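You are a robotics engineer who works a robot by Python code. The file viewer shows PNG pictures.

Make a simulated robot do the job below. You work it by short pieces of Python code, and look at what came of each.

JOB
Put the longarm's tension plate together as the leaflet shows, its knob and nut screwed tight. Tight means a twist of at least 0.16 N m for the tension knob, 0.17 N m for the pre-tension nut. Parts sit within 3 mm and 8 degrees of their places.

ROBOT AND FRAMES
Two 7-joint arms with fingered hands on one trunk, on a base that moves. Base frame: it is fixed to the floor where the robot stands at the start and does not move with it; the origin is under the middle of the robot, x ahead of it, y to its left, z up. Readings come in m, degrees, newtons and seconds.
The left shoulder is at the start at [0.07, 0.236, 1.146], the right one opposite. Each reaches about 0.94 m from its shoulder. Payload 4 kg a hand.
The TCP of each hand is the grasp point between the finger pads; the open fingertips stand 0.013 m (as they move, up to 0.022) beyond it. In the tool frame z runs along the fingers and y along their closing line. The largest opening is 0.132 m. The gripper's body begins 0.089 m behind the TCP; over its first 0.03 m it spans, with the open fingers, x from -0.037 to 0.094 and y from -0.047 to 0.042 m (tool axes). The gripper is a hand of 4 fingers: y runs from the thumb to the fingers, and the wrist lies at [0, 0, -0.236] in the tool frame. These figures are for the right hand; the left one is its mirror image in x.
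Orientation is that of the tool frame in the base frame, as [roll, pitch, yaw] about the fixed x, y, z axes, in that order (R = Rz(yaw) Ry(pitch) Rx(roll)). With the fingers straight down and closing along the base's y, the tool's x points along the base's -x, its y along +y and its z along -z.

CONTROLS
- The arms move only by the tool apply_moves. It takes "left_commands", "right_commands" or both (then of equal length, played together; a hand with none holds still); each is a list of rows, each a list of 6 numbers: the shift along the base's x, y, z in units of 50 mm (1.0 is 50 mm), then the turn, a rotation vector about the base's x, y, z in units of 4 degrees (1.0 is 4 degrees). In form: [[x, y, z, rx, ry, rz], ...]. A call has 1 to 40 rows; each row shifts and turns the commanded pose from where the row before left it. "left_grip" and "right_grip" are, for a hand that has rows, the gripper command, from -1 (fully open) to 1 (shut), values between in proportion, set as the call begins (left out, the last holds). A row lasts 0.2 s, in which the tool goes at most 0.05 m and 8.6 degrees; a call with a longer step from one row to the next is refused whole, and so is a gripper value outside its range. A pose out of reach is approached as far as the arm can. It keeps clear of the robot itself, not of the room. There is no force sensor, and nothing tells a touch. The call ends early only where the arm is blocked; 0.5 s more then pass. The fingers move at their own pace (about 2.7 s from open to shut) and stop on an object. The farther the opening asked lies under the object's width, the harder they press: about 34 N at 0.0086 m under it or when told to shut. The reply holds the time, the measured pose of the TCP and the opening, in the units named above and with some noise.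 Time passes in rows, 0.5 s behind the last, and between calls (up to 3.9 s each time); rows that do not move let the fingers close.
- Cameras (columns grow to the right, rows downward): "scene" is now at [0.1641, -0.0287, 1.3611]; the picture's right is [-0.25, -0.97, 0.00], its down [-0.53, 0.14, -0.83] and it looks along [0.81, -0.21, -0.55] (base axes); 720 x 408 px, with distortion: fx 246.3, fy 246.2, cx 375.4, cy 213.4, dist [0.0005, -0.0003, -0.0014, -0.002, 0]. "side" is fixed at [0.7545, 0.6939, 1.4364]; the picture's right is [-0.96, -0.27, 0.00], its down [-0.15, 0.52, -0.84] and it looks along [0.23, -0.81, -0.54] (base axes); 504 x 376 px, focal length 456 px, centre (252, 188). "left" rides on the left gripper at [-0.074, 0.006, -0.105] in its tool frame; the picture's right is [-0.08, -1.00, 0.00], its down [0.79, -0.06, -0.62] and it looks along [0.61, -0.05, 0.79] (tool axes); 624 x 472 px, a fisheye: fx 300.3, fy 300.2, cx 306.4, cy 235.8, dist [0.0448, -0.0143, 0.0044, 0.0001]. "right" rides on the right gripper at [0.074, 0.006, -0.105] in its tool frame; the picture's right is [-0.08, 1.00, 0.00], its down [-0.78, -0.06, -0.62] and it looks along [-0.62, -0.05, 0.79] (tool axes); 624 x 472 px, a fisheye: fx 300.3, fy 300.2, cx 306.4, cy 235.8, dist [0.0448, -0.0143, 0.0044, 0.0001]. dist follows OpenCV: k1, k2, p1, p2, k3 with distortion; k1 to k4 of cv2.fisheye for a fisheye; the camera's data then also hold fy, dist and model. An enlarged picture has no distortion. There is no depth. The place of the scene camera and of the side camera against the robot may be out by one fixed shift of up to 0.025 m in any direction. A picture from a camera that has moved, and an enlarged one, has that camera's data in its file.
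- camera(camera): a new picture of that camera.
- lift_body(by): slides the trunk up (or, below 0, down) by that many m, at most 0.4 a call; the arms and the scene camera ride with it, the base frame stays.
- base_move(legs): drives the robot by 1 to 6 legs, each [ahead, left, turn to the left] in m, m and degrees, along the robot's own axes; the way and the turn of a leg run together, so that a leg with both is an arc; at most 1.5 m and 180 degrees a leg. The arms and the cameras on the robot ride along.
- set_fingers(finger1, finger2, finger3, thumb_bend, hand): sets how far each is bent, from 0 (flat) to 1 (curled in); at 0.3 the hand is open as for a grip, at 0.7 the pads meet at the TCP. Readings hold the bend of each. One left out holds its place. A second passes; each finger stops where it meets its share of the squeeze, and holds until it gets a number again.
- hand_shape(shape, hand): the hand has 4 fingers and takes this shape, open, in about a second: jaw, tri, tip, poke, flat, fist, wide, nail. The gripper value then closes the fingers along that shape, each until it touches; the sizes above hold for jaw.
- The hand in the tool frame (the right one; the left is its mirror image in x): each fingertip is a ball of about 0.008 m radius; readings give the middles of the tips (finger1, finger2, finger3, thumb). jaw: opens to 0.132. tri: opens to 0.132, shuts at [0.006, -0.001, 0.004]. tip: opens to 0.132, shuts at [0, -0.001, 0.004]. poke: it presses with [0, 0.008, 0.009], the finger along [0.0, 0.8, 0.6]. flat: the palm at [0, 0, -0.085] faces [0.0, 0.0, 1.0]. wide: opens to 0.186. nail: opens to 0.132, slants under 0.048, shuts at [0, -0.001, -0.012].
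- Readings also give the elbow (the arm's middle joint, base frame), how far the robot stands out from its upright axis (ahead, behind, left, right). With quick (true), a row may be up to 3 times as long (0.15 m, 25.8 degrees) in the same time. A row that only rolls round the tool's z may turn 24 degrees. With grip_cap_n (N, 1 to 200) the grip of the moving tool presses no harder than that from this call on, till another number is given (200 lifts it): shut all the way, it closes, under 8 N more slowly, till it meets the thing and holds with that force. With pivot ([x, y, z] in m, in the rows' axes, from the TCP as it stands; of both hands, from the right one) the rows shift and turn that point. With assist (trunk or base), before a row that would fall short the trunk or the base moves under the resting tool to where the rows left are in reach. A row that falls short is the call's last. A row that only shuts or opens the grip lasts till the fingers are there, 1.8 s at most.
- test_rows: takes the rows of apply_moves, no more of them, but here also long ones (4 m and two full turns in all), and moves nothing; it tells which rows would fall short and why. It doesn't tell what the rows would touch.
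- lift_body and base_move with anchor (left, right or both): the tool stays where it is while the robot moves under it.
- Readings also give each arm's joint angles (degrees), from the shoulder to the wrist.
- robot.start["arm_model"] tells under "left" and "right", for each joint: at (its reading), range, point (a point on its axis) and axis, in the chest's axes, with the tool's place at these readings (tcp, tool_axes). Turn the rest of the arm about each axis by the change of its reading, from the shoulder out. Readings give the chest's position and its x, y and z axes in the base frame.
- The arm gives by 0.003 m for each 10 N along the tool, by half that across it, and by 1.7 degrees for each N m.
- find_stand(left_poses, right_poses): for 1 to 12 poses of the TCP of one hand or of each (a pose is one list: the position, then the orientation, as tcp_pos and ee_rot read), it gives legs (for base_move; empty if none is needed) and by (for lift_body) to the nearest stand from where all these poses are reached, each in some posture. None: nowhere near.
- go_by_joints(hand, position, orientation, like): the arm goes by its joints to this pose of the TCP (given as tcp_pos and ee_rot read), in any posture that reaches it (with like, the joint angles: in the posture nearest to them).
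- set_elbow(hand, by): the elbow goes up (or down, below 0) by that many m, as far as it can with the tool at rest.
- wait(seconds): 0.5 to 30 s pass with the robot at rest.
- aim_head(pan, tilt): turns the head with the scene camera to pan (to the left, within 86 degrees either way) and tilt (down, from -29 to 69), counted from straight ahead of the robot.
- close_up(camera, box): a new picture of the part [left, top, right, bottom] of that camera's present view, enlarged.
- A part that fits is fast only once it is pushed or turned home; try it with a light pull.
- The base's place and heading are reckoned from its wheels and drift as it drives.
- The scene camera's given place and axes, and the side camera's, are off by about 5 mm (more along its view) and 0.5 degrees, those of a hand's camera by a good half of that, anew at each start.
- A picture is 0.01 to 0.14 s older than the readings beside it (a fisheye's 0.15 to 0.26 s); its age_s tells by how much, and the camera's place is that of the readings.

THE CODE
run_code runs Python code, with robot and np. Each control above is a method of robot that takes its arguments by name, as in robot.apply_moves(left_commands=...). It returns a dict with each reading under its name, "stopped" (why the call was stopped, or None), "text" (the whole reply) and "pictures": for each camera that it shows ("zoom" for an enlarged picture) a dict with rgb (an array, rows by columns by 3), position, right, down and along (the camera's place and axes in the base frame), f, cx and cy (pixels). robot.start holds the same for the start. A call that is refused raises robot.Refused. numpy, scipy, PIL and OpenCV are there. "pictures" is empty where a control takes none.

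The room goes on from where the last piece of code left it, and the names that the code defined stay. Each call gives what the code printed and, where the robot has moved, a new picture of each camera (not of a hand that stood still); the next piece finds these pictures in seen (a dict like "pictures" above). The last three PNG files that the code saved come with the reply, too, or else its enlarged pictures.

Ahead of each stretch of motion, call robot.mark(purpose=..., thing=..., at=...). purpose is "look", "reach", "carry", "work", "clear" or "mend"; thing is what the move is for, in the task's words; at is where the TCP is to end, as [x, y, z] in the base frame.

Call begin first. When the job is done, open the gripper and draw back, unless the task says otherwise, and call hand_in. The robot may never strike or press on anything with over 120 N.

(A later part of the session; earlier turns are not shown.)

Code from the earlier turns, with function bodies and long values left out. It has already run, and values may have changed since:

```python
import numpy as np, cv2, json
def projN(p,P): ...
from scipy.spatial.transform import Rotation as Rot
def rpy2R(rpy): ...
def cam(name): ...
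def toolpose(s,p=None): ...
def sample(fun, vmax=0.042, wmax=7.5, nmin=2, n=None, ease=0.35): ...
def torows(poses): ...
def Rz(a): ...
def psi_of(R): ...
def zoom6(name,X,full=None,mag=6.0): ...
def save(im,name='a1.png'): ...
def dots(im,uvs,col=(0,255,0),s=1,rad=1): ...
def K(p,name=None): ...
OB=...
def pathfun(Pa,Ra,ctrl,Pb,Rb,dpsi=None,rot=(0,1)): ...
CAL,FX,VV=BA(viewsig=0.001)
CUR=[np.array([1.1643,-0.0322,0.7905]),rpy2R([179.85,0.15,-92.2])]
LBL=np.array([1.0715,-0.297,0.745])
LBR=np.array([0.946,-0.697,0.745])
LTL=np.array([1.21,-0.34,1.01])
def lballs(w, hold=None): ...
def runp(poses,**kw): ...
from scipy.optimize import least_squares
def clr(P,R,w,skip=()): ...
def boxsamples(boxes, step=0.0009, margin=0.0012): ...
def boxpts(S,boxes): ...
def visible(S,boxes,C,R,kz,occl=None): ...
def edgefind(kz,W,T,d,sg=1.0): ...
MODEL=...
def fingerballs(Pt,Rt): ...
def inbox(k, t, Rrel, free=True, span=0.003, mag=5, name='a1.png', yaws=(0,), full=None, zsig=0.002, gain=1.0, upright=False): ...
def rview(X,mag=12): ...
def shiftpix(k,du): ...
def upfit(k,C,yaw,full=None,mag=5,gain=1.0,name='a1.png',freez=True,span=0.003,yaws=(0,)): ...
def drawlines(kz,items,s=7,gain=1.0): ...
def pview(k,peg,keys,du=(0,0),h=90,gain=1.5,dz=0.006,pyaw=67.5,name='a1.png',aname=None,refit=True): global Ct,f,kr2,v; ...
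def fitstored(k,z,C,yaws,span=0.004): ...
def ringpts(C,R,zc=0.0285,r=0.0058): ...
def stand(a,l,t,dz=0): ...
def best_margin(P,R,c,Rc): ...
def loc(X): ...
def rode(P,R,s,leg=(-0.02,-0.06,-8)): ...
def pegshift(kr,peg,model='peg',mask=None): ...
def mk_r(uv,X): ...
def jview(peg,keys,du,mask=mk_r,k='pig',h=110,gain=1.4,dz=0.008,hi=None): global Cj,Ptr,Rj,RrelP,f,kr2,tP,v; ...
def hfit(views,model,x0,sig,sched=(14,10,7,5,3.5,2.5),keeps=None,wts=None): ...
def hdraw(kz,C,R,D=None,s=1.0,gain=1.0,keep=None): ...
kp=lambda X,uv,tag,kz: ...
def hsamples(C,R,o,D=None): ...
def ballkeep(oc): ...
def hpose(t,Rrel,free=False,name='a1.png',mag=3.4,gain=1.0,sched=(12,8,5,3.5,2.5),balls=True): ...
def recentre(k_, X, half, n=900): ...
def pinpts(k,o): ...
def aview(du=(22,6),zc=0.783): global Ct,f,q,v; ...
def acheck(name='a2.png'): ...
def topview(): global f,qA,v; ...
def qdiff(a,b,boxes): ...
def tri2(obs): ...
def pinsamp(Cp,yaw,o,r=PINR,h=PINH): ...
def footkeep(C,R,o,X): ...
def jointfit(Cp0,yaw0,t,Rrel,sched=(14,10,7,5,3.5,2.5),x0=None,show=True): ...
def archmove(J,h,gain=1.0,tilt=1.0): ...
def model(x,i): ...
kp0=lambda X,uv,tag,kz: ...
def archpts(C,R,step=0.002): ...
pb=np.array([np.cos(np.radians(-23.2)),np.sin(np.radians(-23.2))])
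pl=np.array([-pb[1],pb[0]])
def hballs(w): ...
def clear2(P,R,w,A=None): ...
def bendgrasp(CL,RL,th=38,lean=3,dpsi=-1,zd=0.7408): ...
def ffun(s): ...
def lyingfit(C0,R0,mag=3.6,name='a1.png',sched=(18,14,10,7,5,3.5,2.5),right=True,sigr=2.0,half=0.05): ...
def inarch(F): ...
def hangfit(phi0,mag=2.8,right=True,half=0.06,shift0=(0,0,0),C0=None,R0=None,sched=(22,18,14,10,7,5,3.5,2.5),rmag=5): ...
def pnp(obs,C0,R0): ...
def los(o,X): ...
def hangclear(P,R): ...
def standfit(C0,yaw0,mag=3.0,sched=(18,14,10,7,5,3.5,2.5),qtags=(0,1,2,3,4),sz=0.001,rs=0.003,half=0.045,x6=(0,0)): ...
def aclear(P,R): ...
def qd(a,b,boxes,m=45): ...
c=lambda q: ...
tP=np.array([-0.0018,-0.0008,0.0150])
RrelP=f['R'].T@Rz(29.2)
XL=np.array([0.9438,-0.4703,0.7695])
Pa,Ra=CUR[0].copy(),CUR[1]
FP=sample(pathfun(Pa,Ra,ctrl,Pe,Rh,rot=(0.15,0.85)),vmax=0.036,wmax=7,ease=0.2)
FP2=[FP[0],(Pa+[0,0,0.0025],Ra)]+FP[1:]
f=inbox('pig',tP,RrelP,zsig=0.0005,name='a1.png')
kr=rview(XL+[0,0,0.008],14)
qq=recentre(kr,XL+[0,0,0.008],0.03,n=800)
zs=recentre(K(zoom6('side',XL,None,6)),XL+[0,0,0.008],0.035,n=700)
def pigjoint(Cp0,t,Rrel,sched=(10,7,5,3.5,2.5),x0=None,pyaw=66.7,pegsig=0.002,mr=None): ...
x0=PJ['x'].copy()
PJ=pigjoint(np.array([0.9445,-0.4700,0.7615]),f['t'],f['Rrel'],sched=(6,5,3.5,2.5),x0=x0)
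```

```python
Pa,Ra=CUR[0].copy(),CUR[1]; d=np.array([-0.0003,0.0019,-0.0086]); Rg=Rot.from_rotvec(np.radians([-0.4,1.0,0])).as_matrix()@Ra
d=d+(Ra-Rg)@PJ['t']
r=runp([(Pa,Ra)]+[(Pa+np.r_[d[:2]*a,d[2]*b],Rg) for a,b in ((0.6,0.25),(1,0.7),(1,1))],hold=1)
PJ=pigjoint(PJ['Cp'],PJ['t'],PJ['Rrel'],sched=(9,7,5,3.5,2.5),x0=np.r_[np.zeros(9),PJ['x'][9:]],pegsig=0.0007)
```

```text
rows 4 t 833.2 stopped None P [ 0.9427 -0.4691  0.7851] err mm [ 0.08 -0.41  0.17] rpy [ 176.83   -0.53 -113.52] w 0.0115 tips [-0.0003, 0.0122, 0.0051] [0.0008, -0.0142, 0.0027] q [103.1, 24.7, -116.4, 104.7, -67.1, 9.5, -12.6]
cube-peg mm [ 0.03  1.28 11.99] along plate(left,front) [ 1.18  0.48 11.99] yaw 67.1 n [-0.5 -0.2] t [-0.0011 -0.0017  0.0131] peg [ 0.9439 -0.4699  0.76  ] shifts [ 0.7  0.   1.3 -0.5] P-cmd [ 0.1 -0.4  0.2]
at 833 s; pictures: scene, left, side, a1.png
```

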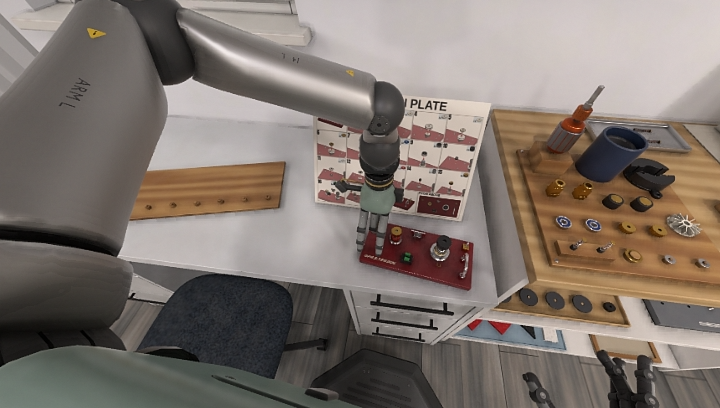

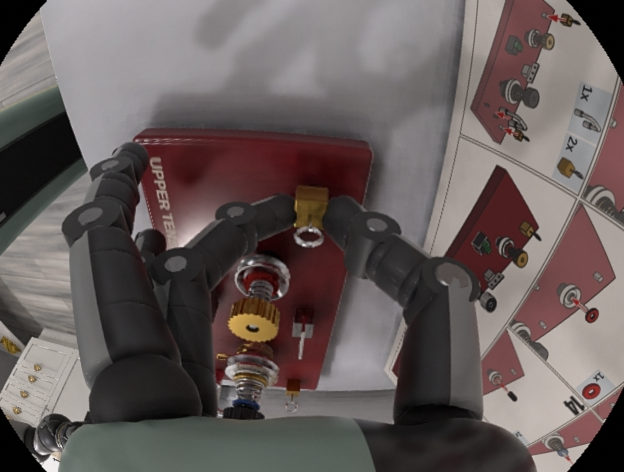

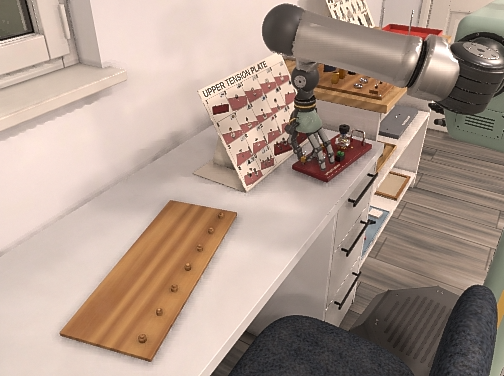

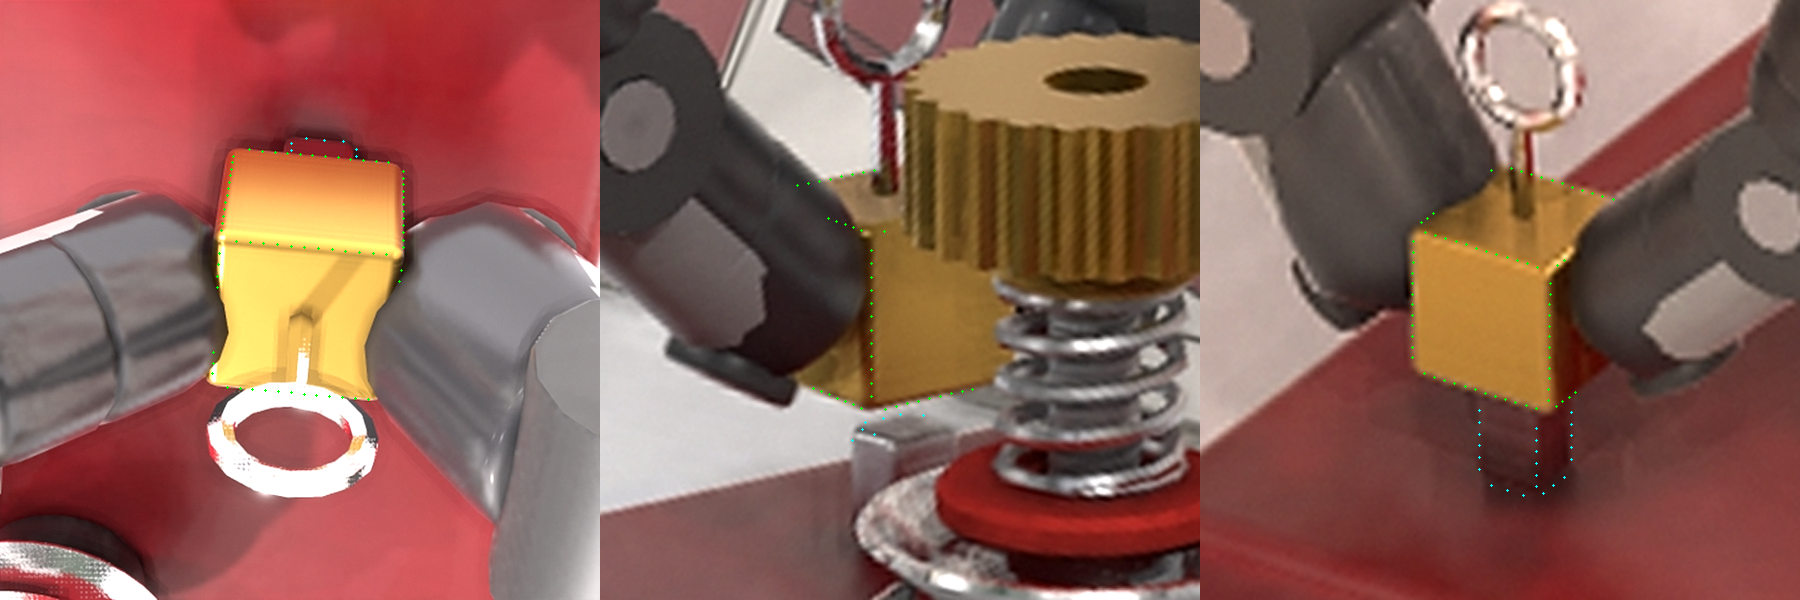

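```python
Pa,Ra=CUR[0].copy(),CUR[1]; d=np.array([0.0001,-0.0007,-0.0026])
r=runp([(Pa,Ra),(Pa+d*[1,1,0.5],Ra),(Pa+d,Ra)])
PJ=pigjoint(PJ['Cp'],PJ['t'],PJ['Rrel'],sched=(7,5,3.5,2.5),x0=np.r_[np.zeros(9),PJ['x'][9:]],pegsig=0.0007)
```

```text
rows 2 t 833.9 stopped None P [ 0.9429 -0.4703  0.7843] err mm [ 0.26 -0.9   1.93] rpy [ 176.82   -0.65 -113.36] w 0.0115 tips [-0.0003, 0.0122, 0.0051] [0.0008, -0.0142, 0.0027] q [102.9, 24.5, -116.4, 104.3, -67.0, 9.5, -12.7]
cube-peg mm [ 0.65 -0.15  9.82] along plate(left,front) [ 0.12 -0.65  9.82] yaw 67.0 n [-0.4 -0.2] t [-0.0009 -0.0017  0.0134] peg [ 0.9435 -0.4698  0.761 ] shifts [ 0.7 -0.   0.7  0.3] P-cmd [ 0.3 -0.9  1.9]
at 834 s; pictures: scene, side, a1.png
```

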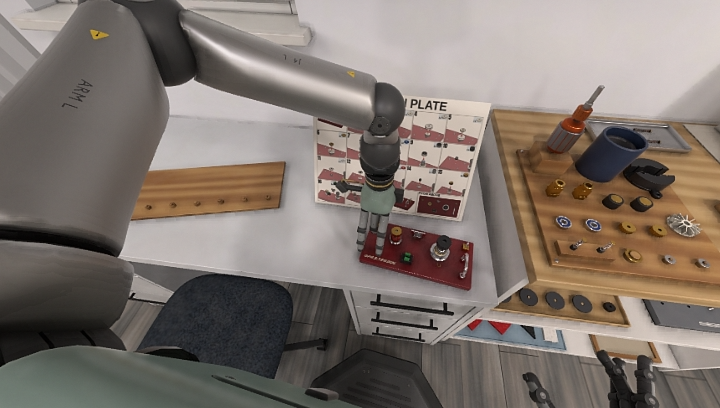

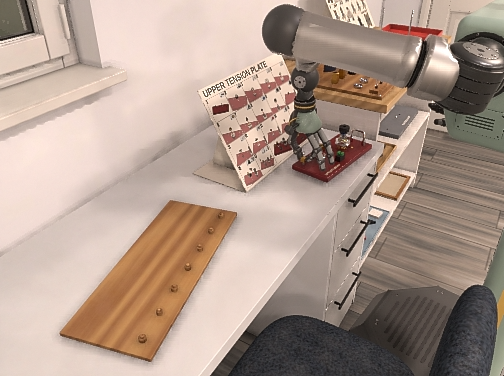

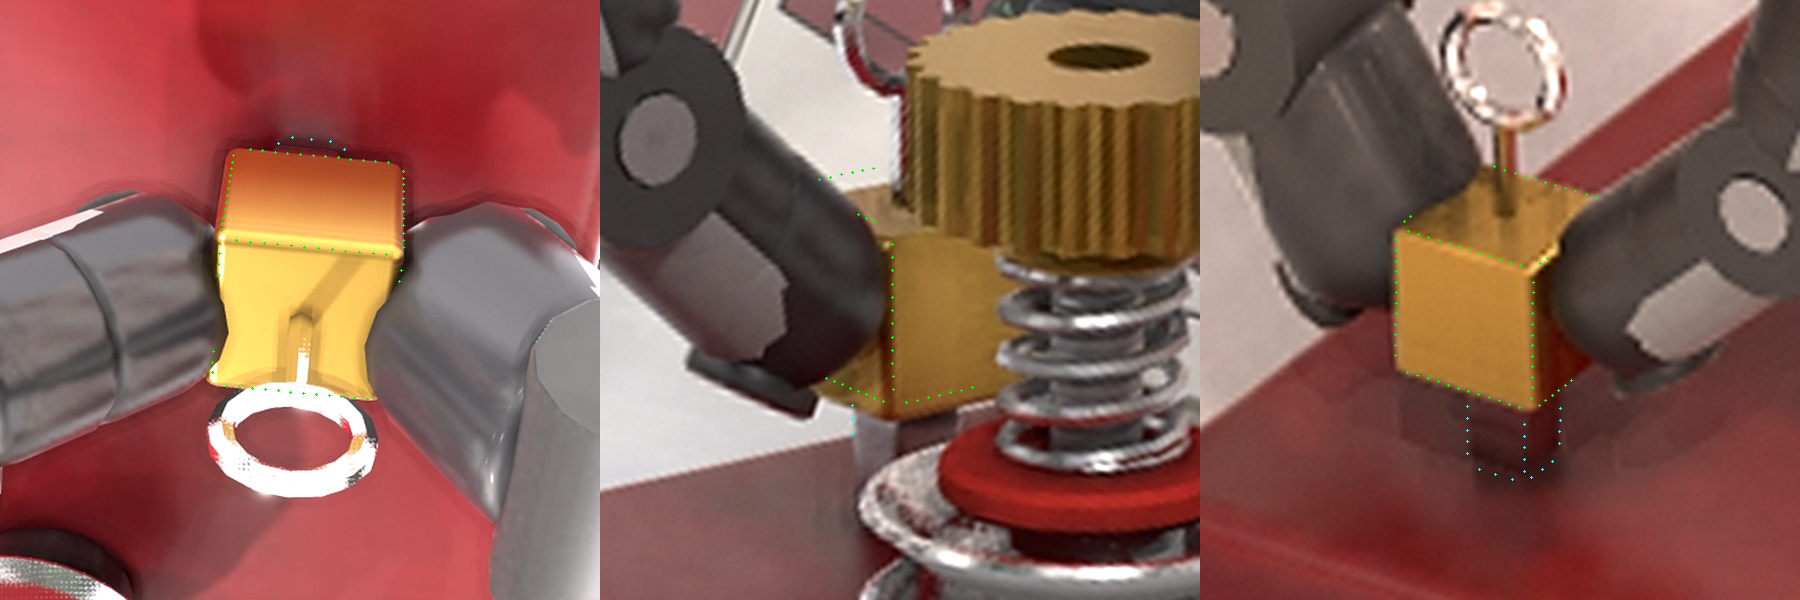

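```python
Pa,Ra=CUR[0].copy(),CUR[1]; d=np.r_[-0.0002*pb,0]; PPRE=Pa.copy()
qP0=recentre(rview(XL+[0,0,0.004],14),XL+[0,0,0.004],0.025,n=700)
r=runp([(Pa,Ra)]+[(Pa+d+[0,0,-z],Ra) for z in (0.001,0.0025,0.0045,0.0065,0.008,0.0088)])
f=inbox('pig',PJ['t'],PJ['Rrel'],zsig=0.0005,name='a1.png')
qP1=recentre(rview(XL+[0,0,0.004],14),XL+[0,0,0.004],0.025,n=700); save(np.clip(np.hstack([qP0['rgb'],qP1['rgb']])*1.3,0,255).astype(np.uint8),'a2.png')
zs1=recentre(K(zoom6('side',XL,None,12)),XL+[0,0,0.004],0.025,n=700); save(np.clip(zs1['rgb']*1.3,0,255).astype(np.uint8),'a3.png')
```

```text
rows 6 t 835.4 stopped None P [ 0.9438 -0.4706  0.7742] err mm [ 1.31 -1.29  0.67] rpy [ 176.81   -0.61 -113.56] w 0.0115 tips [-0.0003, 0.0122, 0.0051] [0.0008, -0.0142, 0.0027] q [102.3, 24.1, -117.6, 103.8, -65.6, 8.9, -12.9]
pig base in tool [-0.0011 -0.0014  0.0124] yaw in tool 179.4 world yaw 67.0 n [ 0.3 -0.2] C [ 0.9449 -0.47    0.7617] score 0.7 res 0.12
at 835 s; pictures: scene, left, side, a1.png, a2.png, a3.png
```

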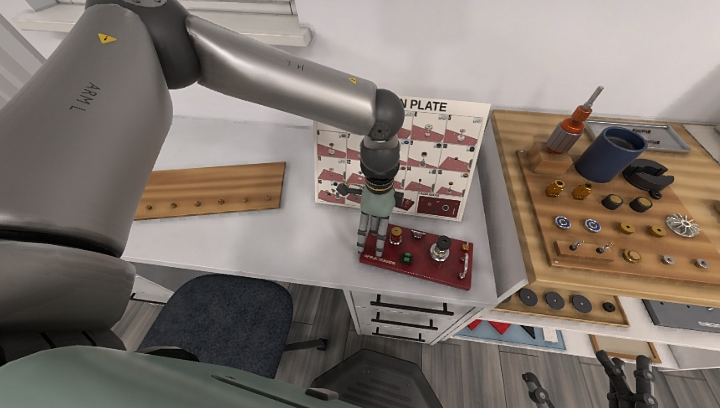

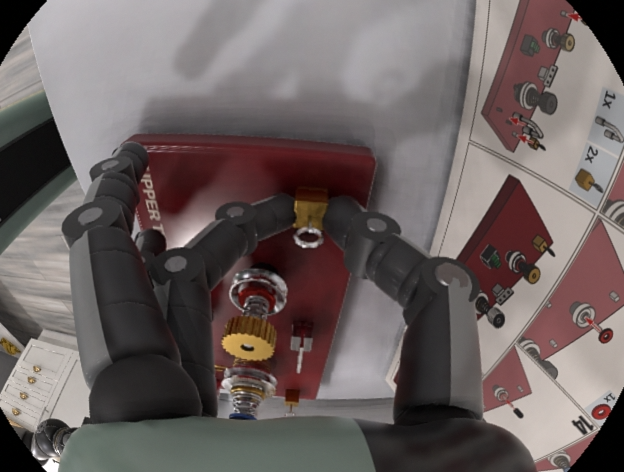

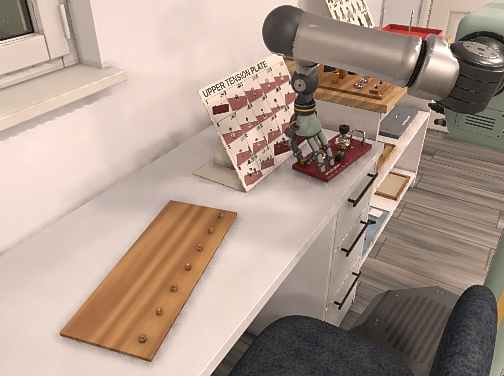

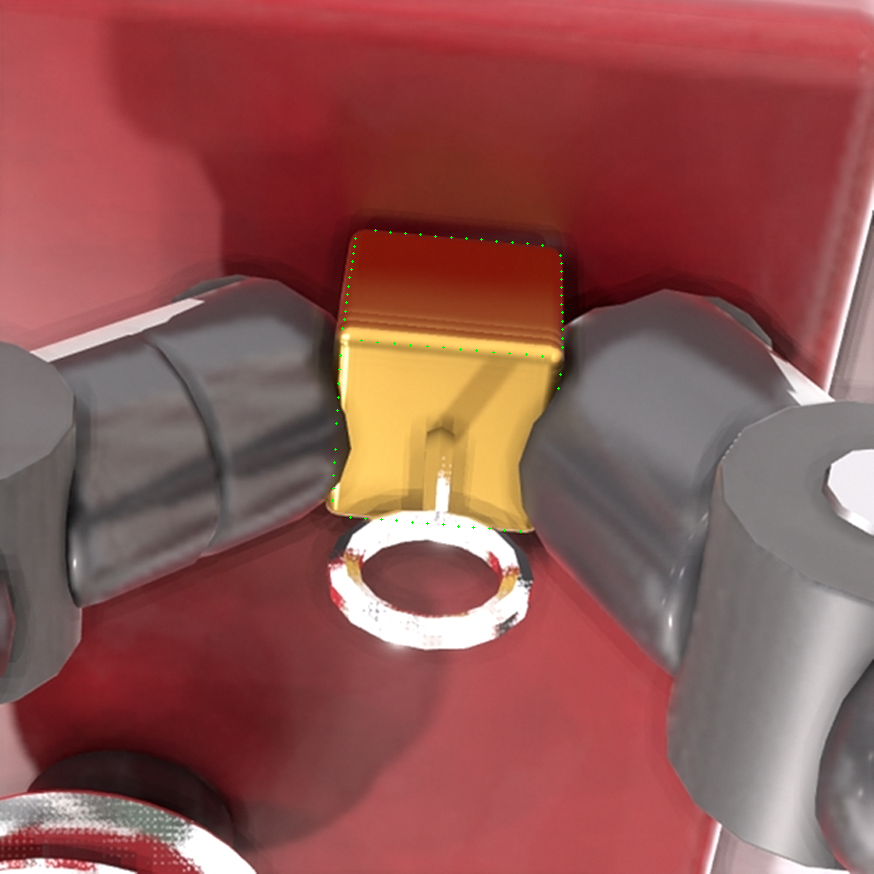

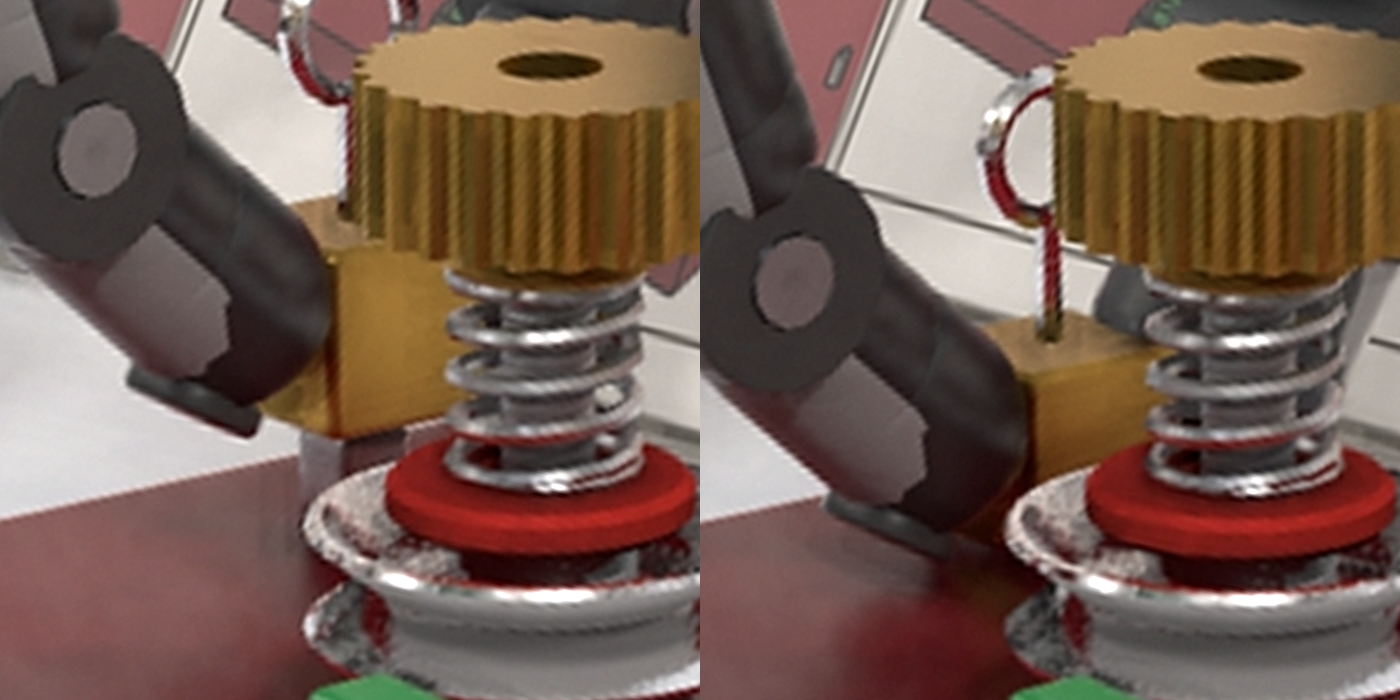

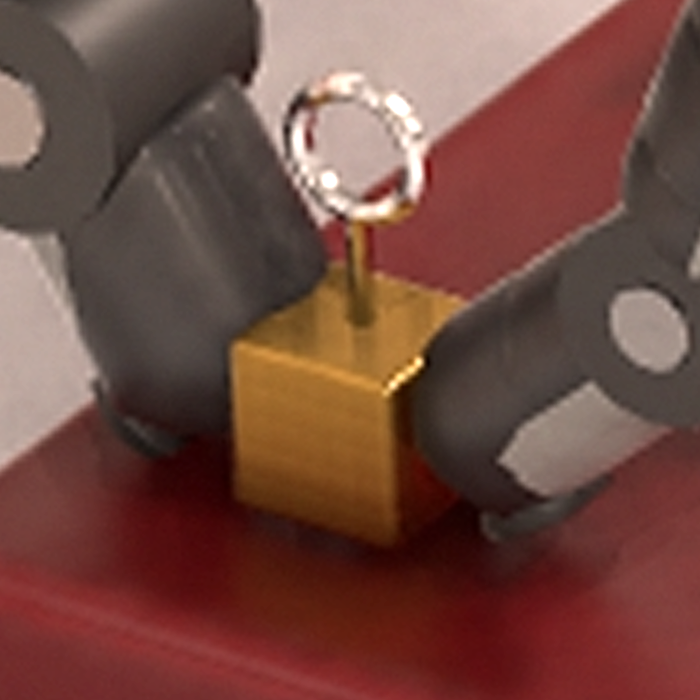

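```python
robot.mark(purpose='work',thing='last pigtail guide: press it home, then a light pull',at=[0.9425,-0.4694,0.770])
Pa,Ra=CUR[0].copy(),CUR[1]; PSEAT=Pa.copy()
r=runp([(Pa,Ra)]*3+[(Pa+[0,0,-z],Ra) for z in (0.001,0.0025,0.004,0.005)],grip=1.0,cap=26,hold=1)
f=inbox('pig',f['t'],f['Rrel'],zsig=0.0005,name='a1.png')
qP2=recentre(rview(XL+[0,0,0.004],14),XL+[0,0,0.004],0.025,n=700); save(np.clip(np.hstack([qP1['rgb'],qP2['rgb']])*1.3,0,255).astype(np.uint8),'a2.png')
zs2=recentre(K(zoom6('side',XL,None,12)),XL+[0,0,0.004],0.025,n=700); save(np.clip(np.hstack([zs1['rgb'],zs2['rgb']])*1.3,0,255).astype(np.uint8),'a3.png')
BP=[(275,100,350,240),(320,300,400,400),(380,400,660,600),(130,460,260,570)]; print('ring, cube top, stack, finger',qd(qP1,qP2,BP))
```

```text
rows 7 t 836.9 stopped None P [ 0.943  -0.4694  0.7739] err mm [ 0.5  -0.1   5.35] rpy [ 177.14   -0.51 -113.51] w 0.0115 tips [-0.0001, 0.0123, 0.0041] [-0.0004, -0.0119, 0.0025] q [102.1, 24.0, -117.7, 103.7, -65.6, 8.4, -12.8]
pig base in tool [-0.0007 -0.0003  0.0122] yaw in tool 179.5 world yaw 67.0 n [-0.7 -0.2] C [ 0.943  -0.4687  0.7617] score 0.68 res 0.11
ring, cube top, stack, finger [(3, 14, 0.91), (2, 11, 0.78), (0, -2, 0.99), (13, 13, 0.93)]
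at 837 s; pictures: scene, side, a1.png, a2.png, a3.png
```

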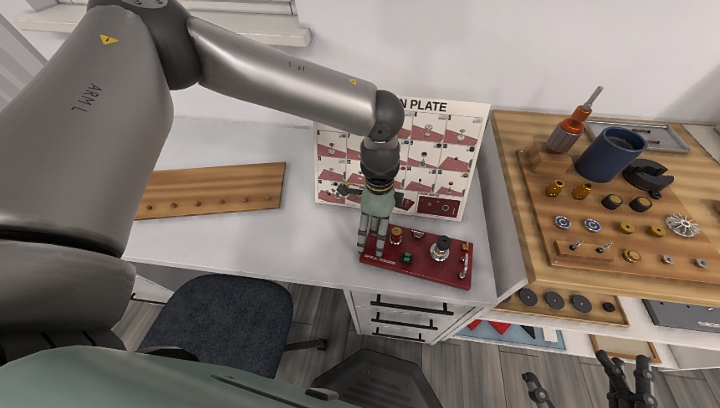

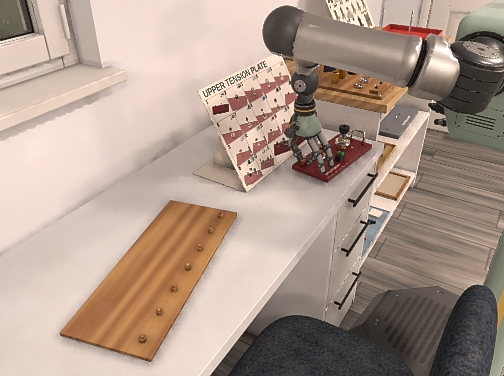

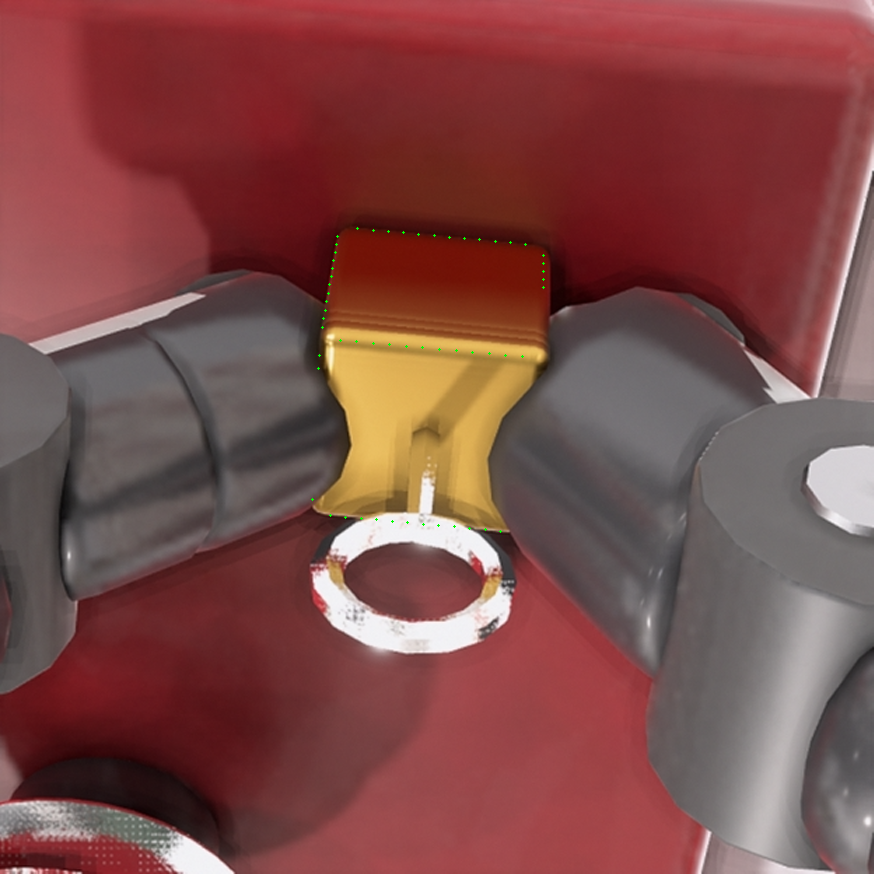

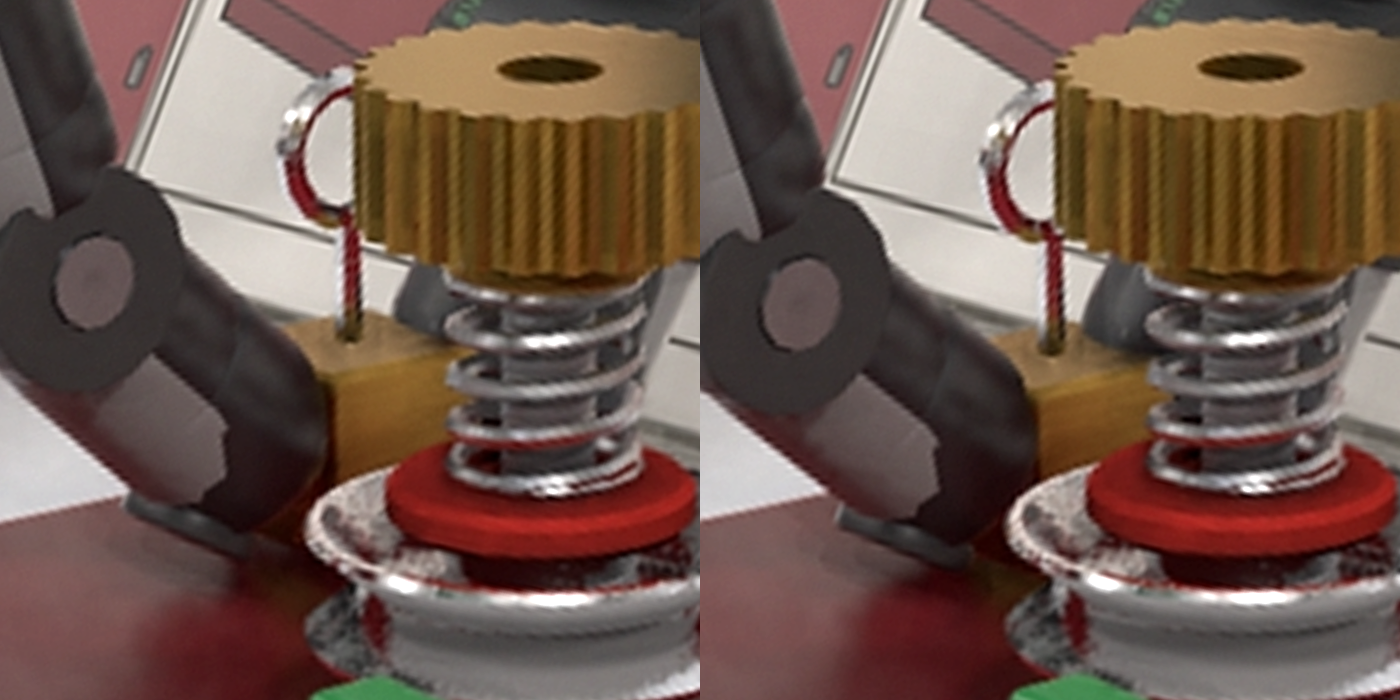

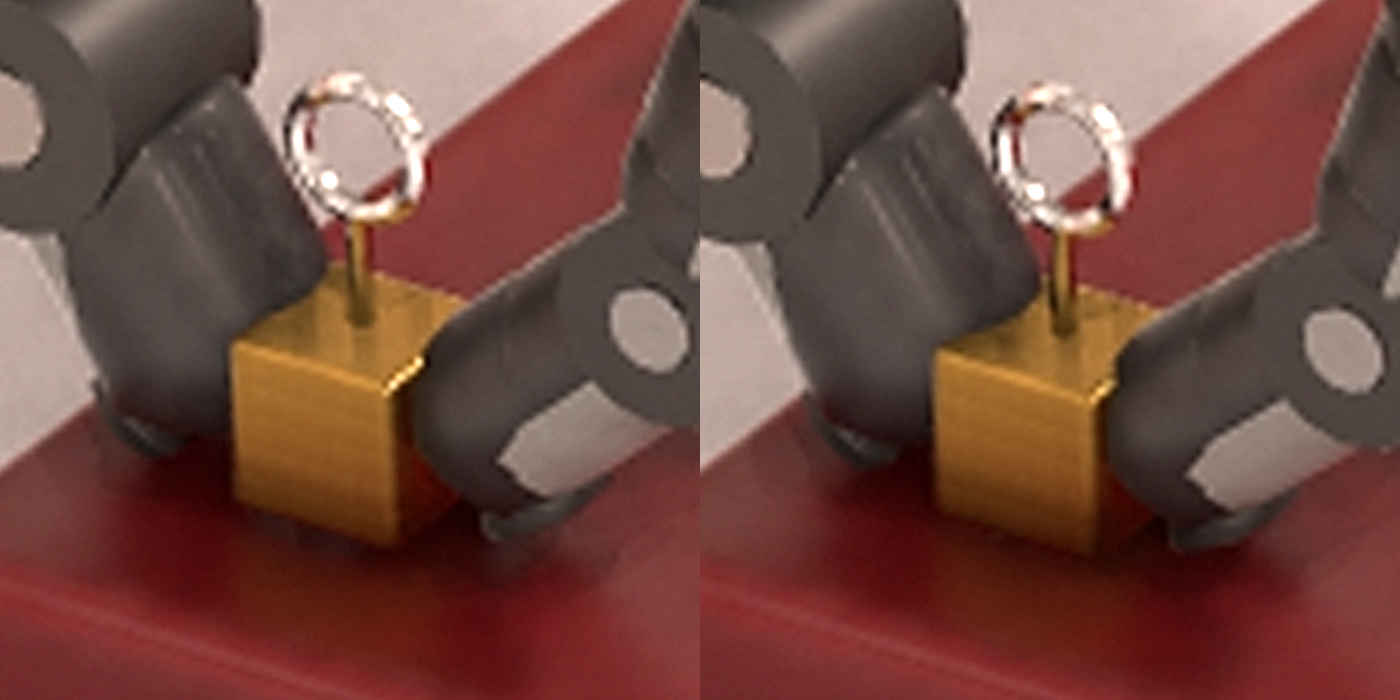

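```python
Pp=CUR[0].copy()
r=runp([(Pp,Ra)]+[(Pp+[0,0,z],Ra) for z in (0.002,0.0033)]+[(Pp+[0,0,0.0033],Ra)]*5,cap=3)
qP3=recentre(rview(XL+[0,0,0.004],14),XL+[0,0,0.004],0.025,n=700)
Pl=CUR[0].copy()
r=runp([(Pl,Ra)]+[(Pl+[0,0,z],Ra) for z in (0.001,0.002,0.003,0.004,0.005)])
qP4=recentre(rview(XL+[0,0,0.004],14),XL+[0,0,0.004],0.025,n=700); save(np.clip(np.hstack([qP3['rgb'],qP4['rgb']])*1.3,0,255).astype(np.uint8),'a2.png')
zs4=recentre(K(zoom6('side',XL,None,12)),XL+[0,0,0.004],0.025,n=700); save(np.clip(np.hstack([zs2['rgb'],zs4['rgb']])*1.3,0,255).astype(np.uint8),'a3.png')
print('ring, cube top, stack, finger',qd(qP2,qP3,BP),qd(qP2,qP4,BP,m=70))
```

```text
rows 7 t 838.8 stopped None P [ 0.9436 -0.4717  0.775 ] err mm [ 1.12 -2.43  3.16] rpy [ 177.04   -0.52 -113.52] w 0.011 tips [0.0, 0.013, 0.0046] [-0.0002, -0.0135, 0.0032] q [102.3, 24.1, -117.5, 103.8, -65.7, 8.7, -12.8]
rows 5 t 840.0 stopped None P [ 0.9425 -0.468   0.776 ] err mm [ 0.04  1.32 -0.87] rpy [ 176.73   -0.5  -113.5 ] w 0.01 tips [0.0001, 0.0116, 0.0043] [0.0002, -0.0158, 0.0041] q [102.5, 24.3, -117.3, 104.2, -66.0, 8.9, -12.7]
ring, cube top, stack, finger [(3, 1, 0.97), (2, 1, 0.85), (0, 0, 0.99), (-18, -5, 0.94)] [(4, 1, 0.96), (4, 1, 0.76), (0, -1, 0.99), (-19, -21, 0.88)]
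at 840 s; pictures: scene, right, left, side, a2.png, a3.png
```

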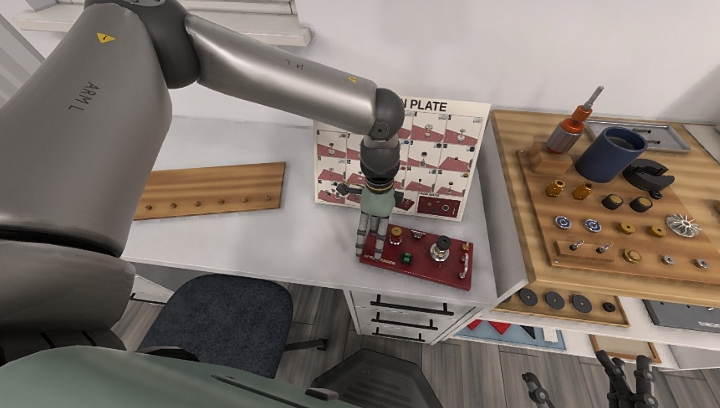

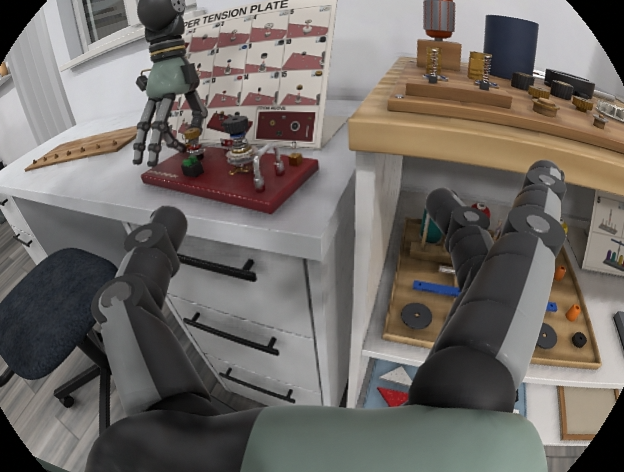

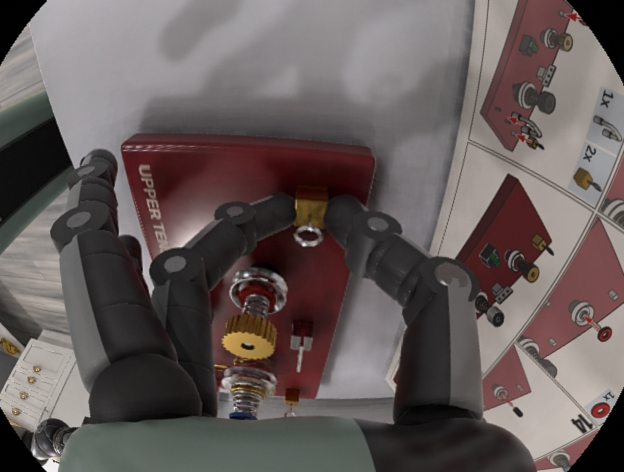

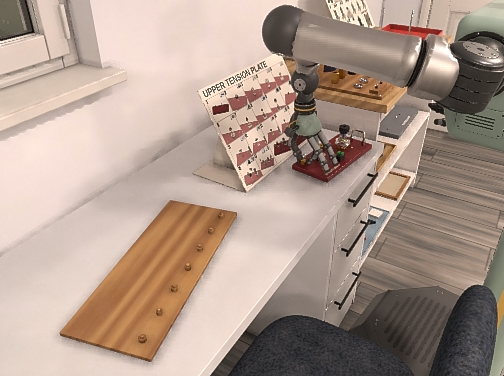

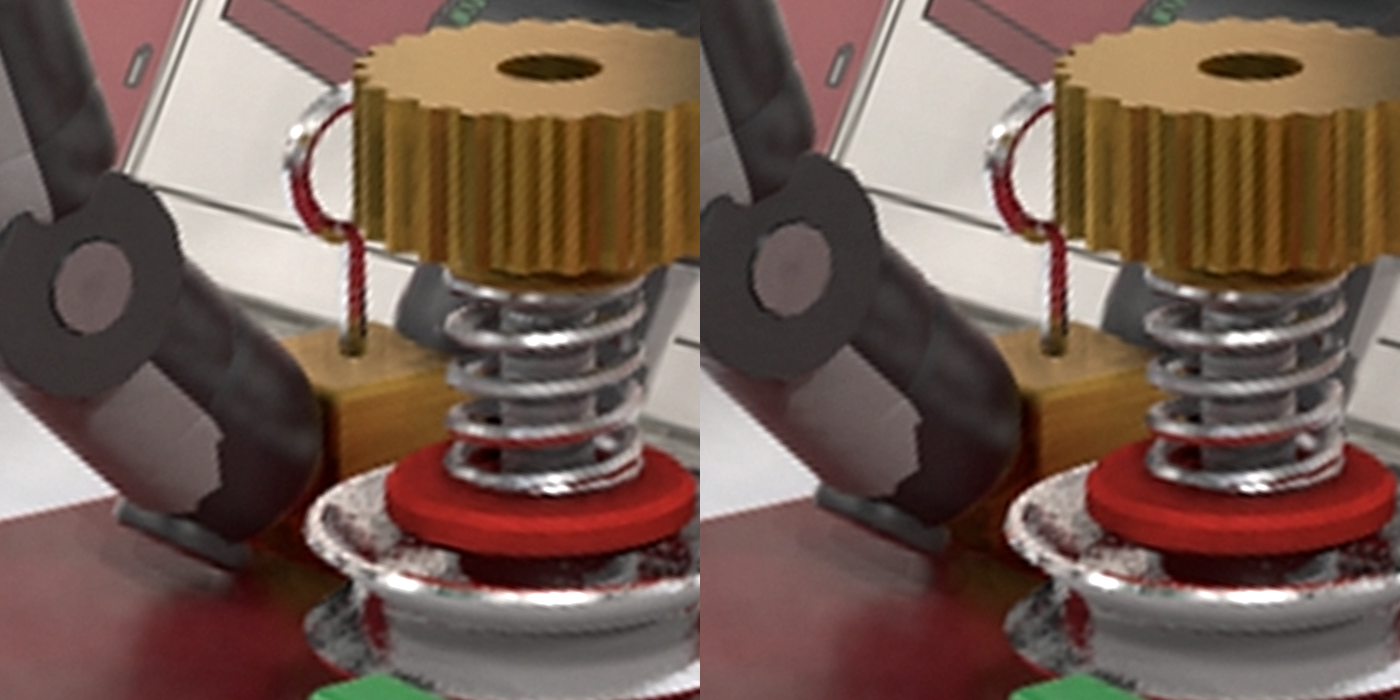

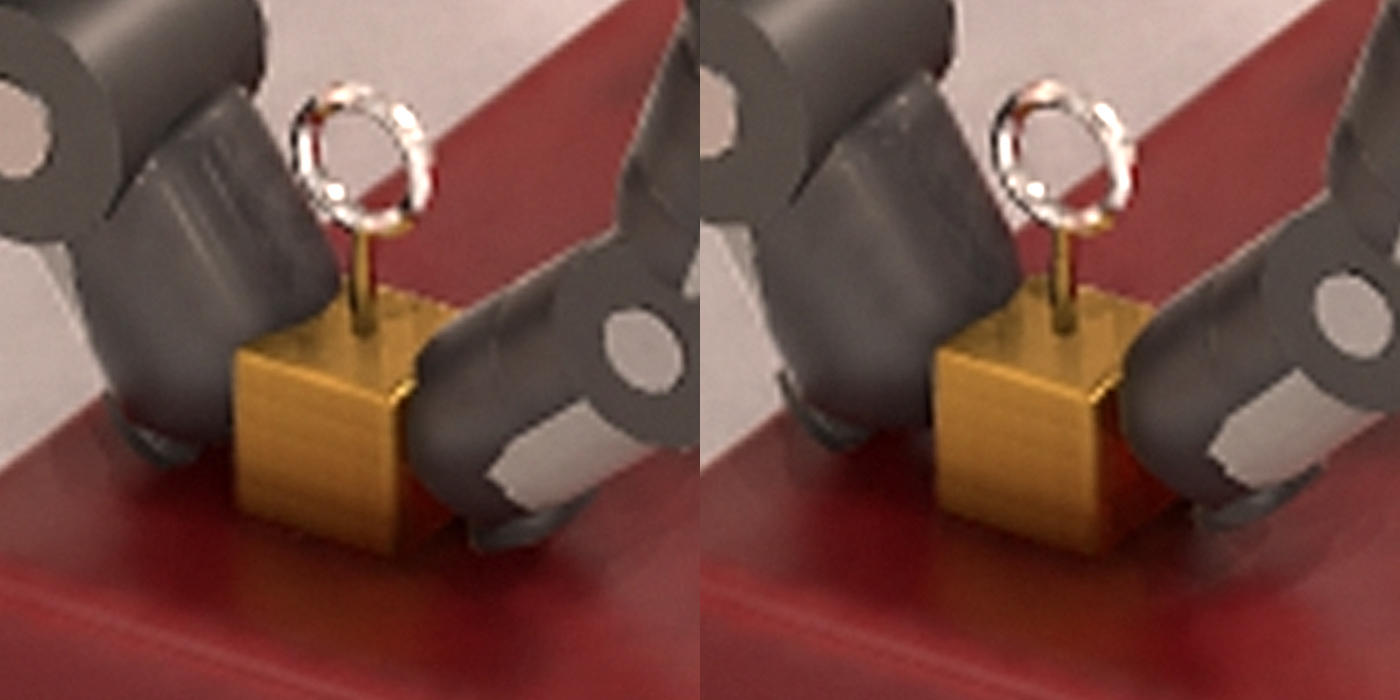

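```python
Pl=CUR[0].copy()
r=runp([(Pl,Ra)]+[(Pl+[0,0,z],Ra) for z in (0.0012,0.0025)])
qP5=recentre(rview(XL+[0,0,0.004],14),XL+[0,0,0.004],0.025,n=700)
zs5=recentre(K(zoom6('side',XL,None,12)),XL+[0,0,0.004],0.025,n=700); save(np.clip(np.hstack([qP5['rgb'],zs5['rgb']])*1.3,0,255).astype(np.uint8),'a3.png')
print('ring, cube top, stack, finger',qd(qP2,qP5,BP,m=80))
```

```text
rows 2 t 840.9 stopped None P [ 0.9435 -0.4692  0.7805] err mm [1.04 0.1  1.11] rpy [ 176.75   -0.56 -113.48] w 0.0101 tips [0.0001, 0.0116, 0.0043] [0.0002, -0.0158, 0.0041] q [102.8, 24.3, -117.1, 104.2, -66.3, 9.3, -12.7]
ring, cube top, stack, finger [(4, 1, 0.94), (3, 0, 0.78), (0, -1, 0.98), (-9, -80, 0.6)]
at 841 s; pictures: scene, left, side, a3.png
```

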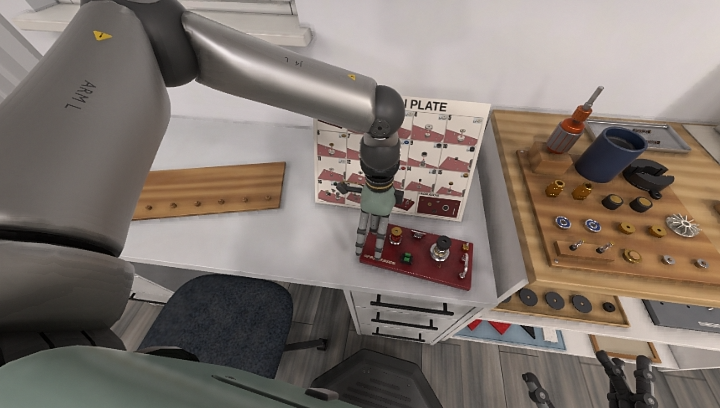

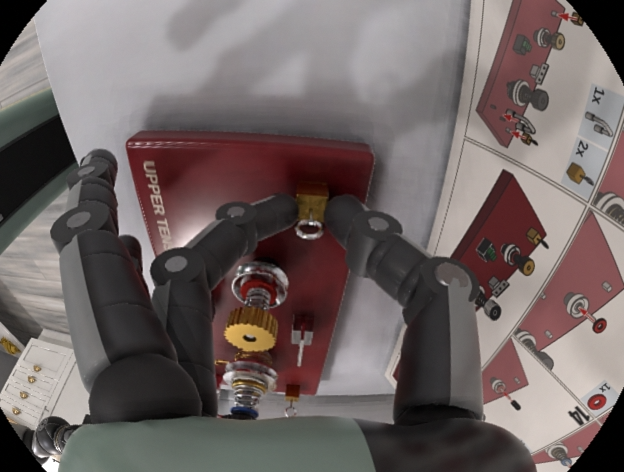

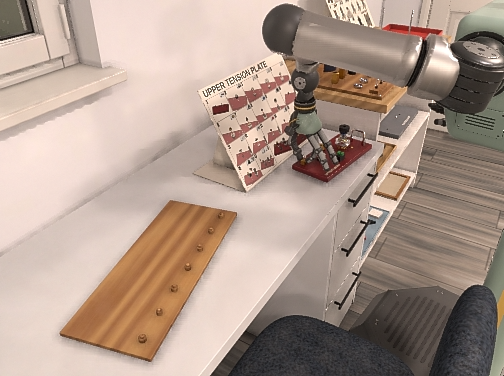

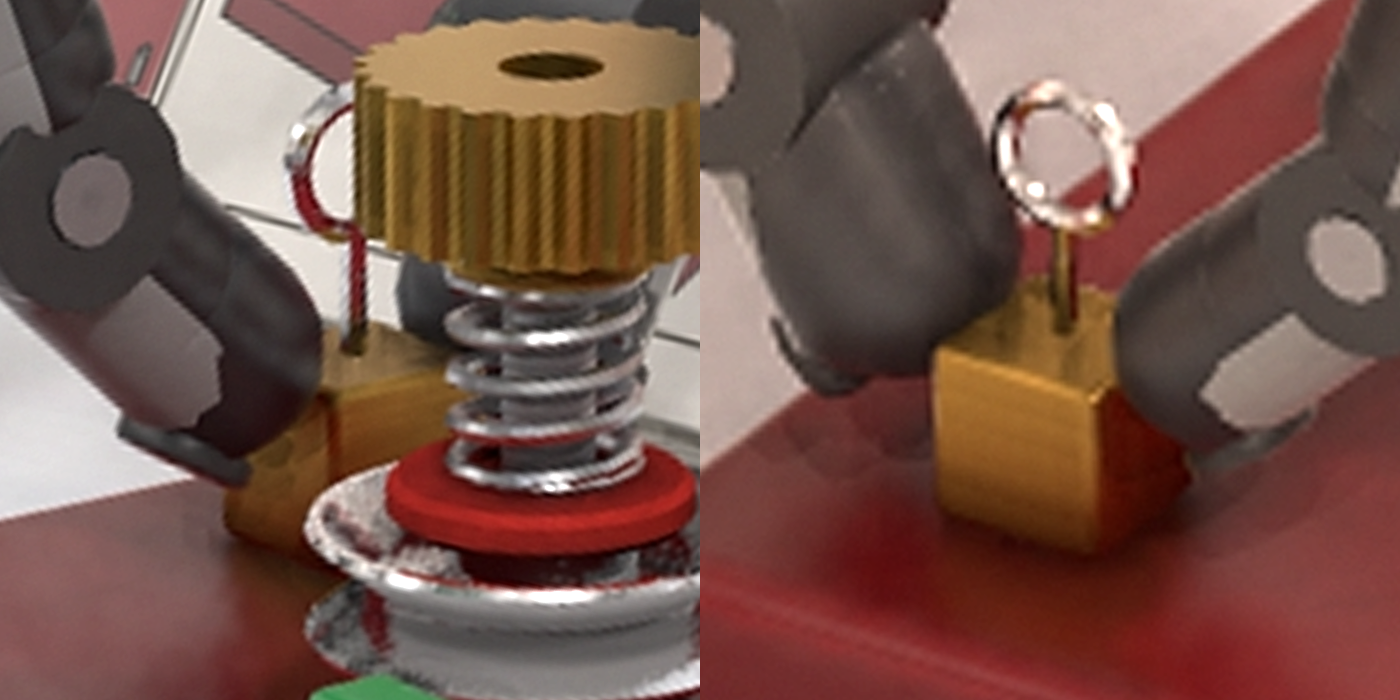

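```python
OB['pigL']=[(0.9438,-0.4697,0.0098,0.7756),(0.9438,-0.4697,0.006,0.797)]; OB.pop('pegL',None)
Pa,Ra=CUR[0].copy(),CUR[1]; Pe=np.array([0.80,-0.25,0.92]); Re=rpy2R([180,0,-113.5])
robot.mark(purpose='clear',thing='finished tension plate',at=[float(a) for a in Pe])
A=sample(pathfun(Pa,Ra,[Pa+[0,0,0.06],Pa+[-0.003,0.003,0.09],np.array([0.88,-0.38,0.905])],Pe,Re),vmax=0.035,ease=0.18)
FP=[(Pa,Ra)]*3+A
ws=[min(0.132,0.011+0.0095*i) for i in range(len(FP))]
print(len(FP),[(clr(P,R,w)[0],float(clr(P,R,w)[1])) for (P,R),w in zip(FP,ws)]); print(robot.test_rows(left_commands=torows(FP))['text'][:30])
def thumbleaf(P,R,w):
    e1=LBR-LBL; L1=np.linalg.norm(e1); e1=e1/L1; e2=LTL-LBL; e2=e2-e1*(e2@e1); L2=np.linalg.norm(e2); e2/=L2
    B=lballs(w); X=P+B[:,:3]@R.T-LBL; a=np.clip(X@e1,0,L1); b=np.clip(X@e2,0,L2); return round(float((np.linalg.norm(X-a[:,None]*e1-b[:,None]*e2,axis=1)-B[:,3]).min()),3)
print([thumbleaf(P,R,w) for (P,R),w in zip(FP,ws)])
```

```text
19 [((-0.0057, 'pigL'), 0.039), ((-0.001, 'pigL'), 0.039), ((0.0021, 'plate'), 0.039), ((0.0019, 'plate'), 0.039), ((0.0079, 'plate'), 0.042), ((0.0199, 'plate'), 0.048), ((0.0263, 'pigL'), 0.058), ((0.0365, 'pigL'), 0.074), ((0.0499, 'pigL'), 0.097), ((0.0652, 'pigL'), 0.124), ((0.0824, 'pigL'), 0.15), ((0.102, 'pigL'), 0.175), ((0.1236, 'pigL'), 0.2), ((0.1471, 'pigL'), 0.224), ((0.1568, 'desk'), 0.245), ((0.1601, 'desk'), 0.262), ((0.1623, 'desk'), 0.274), ((0.1636, 'desk'), 0.282), ((0.1642, 'desk'), 0.286)]
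left hand would fall short: ro
[0.047, 0.045, 0.042, 0.039, 0.038, 0.039, 0.045, 0.056, 0.076, 0.098, 0.12, 0.141, 0.162, 0.183, 0.204, 0.221, 0.233, 0.241, 0.245]
at 841 s; pictures: scene, side
```

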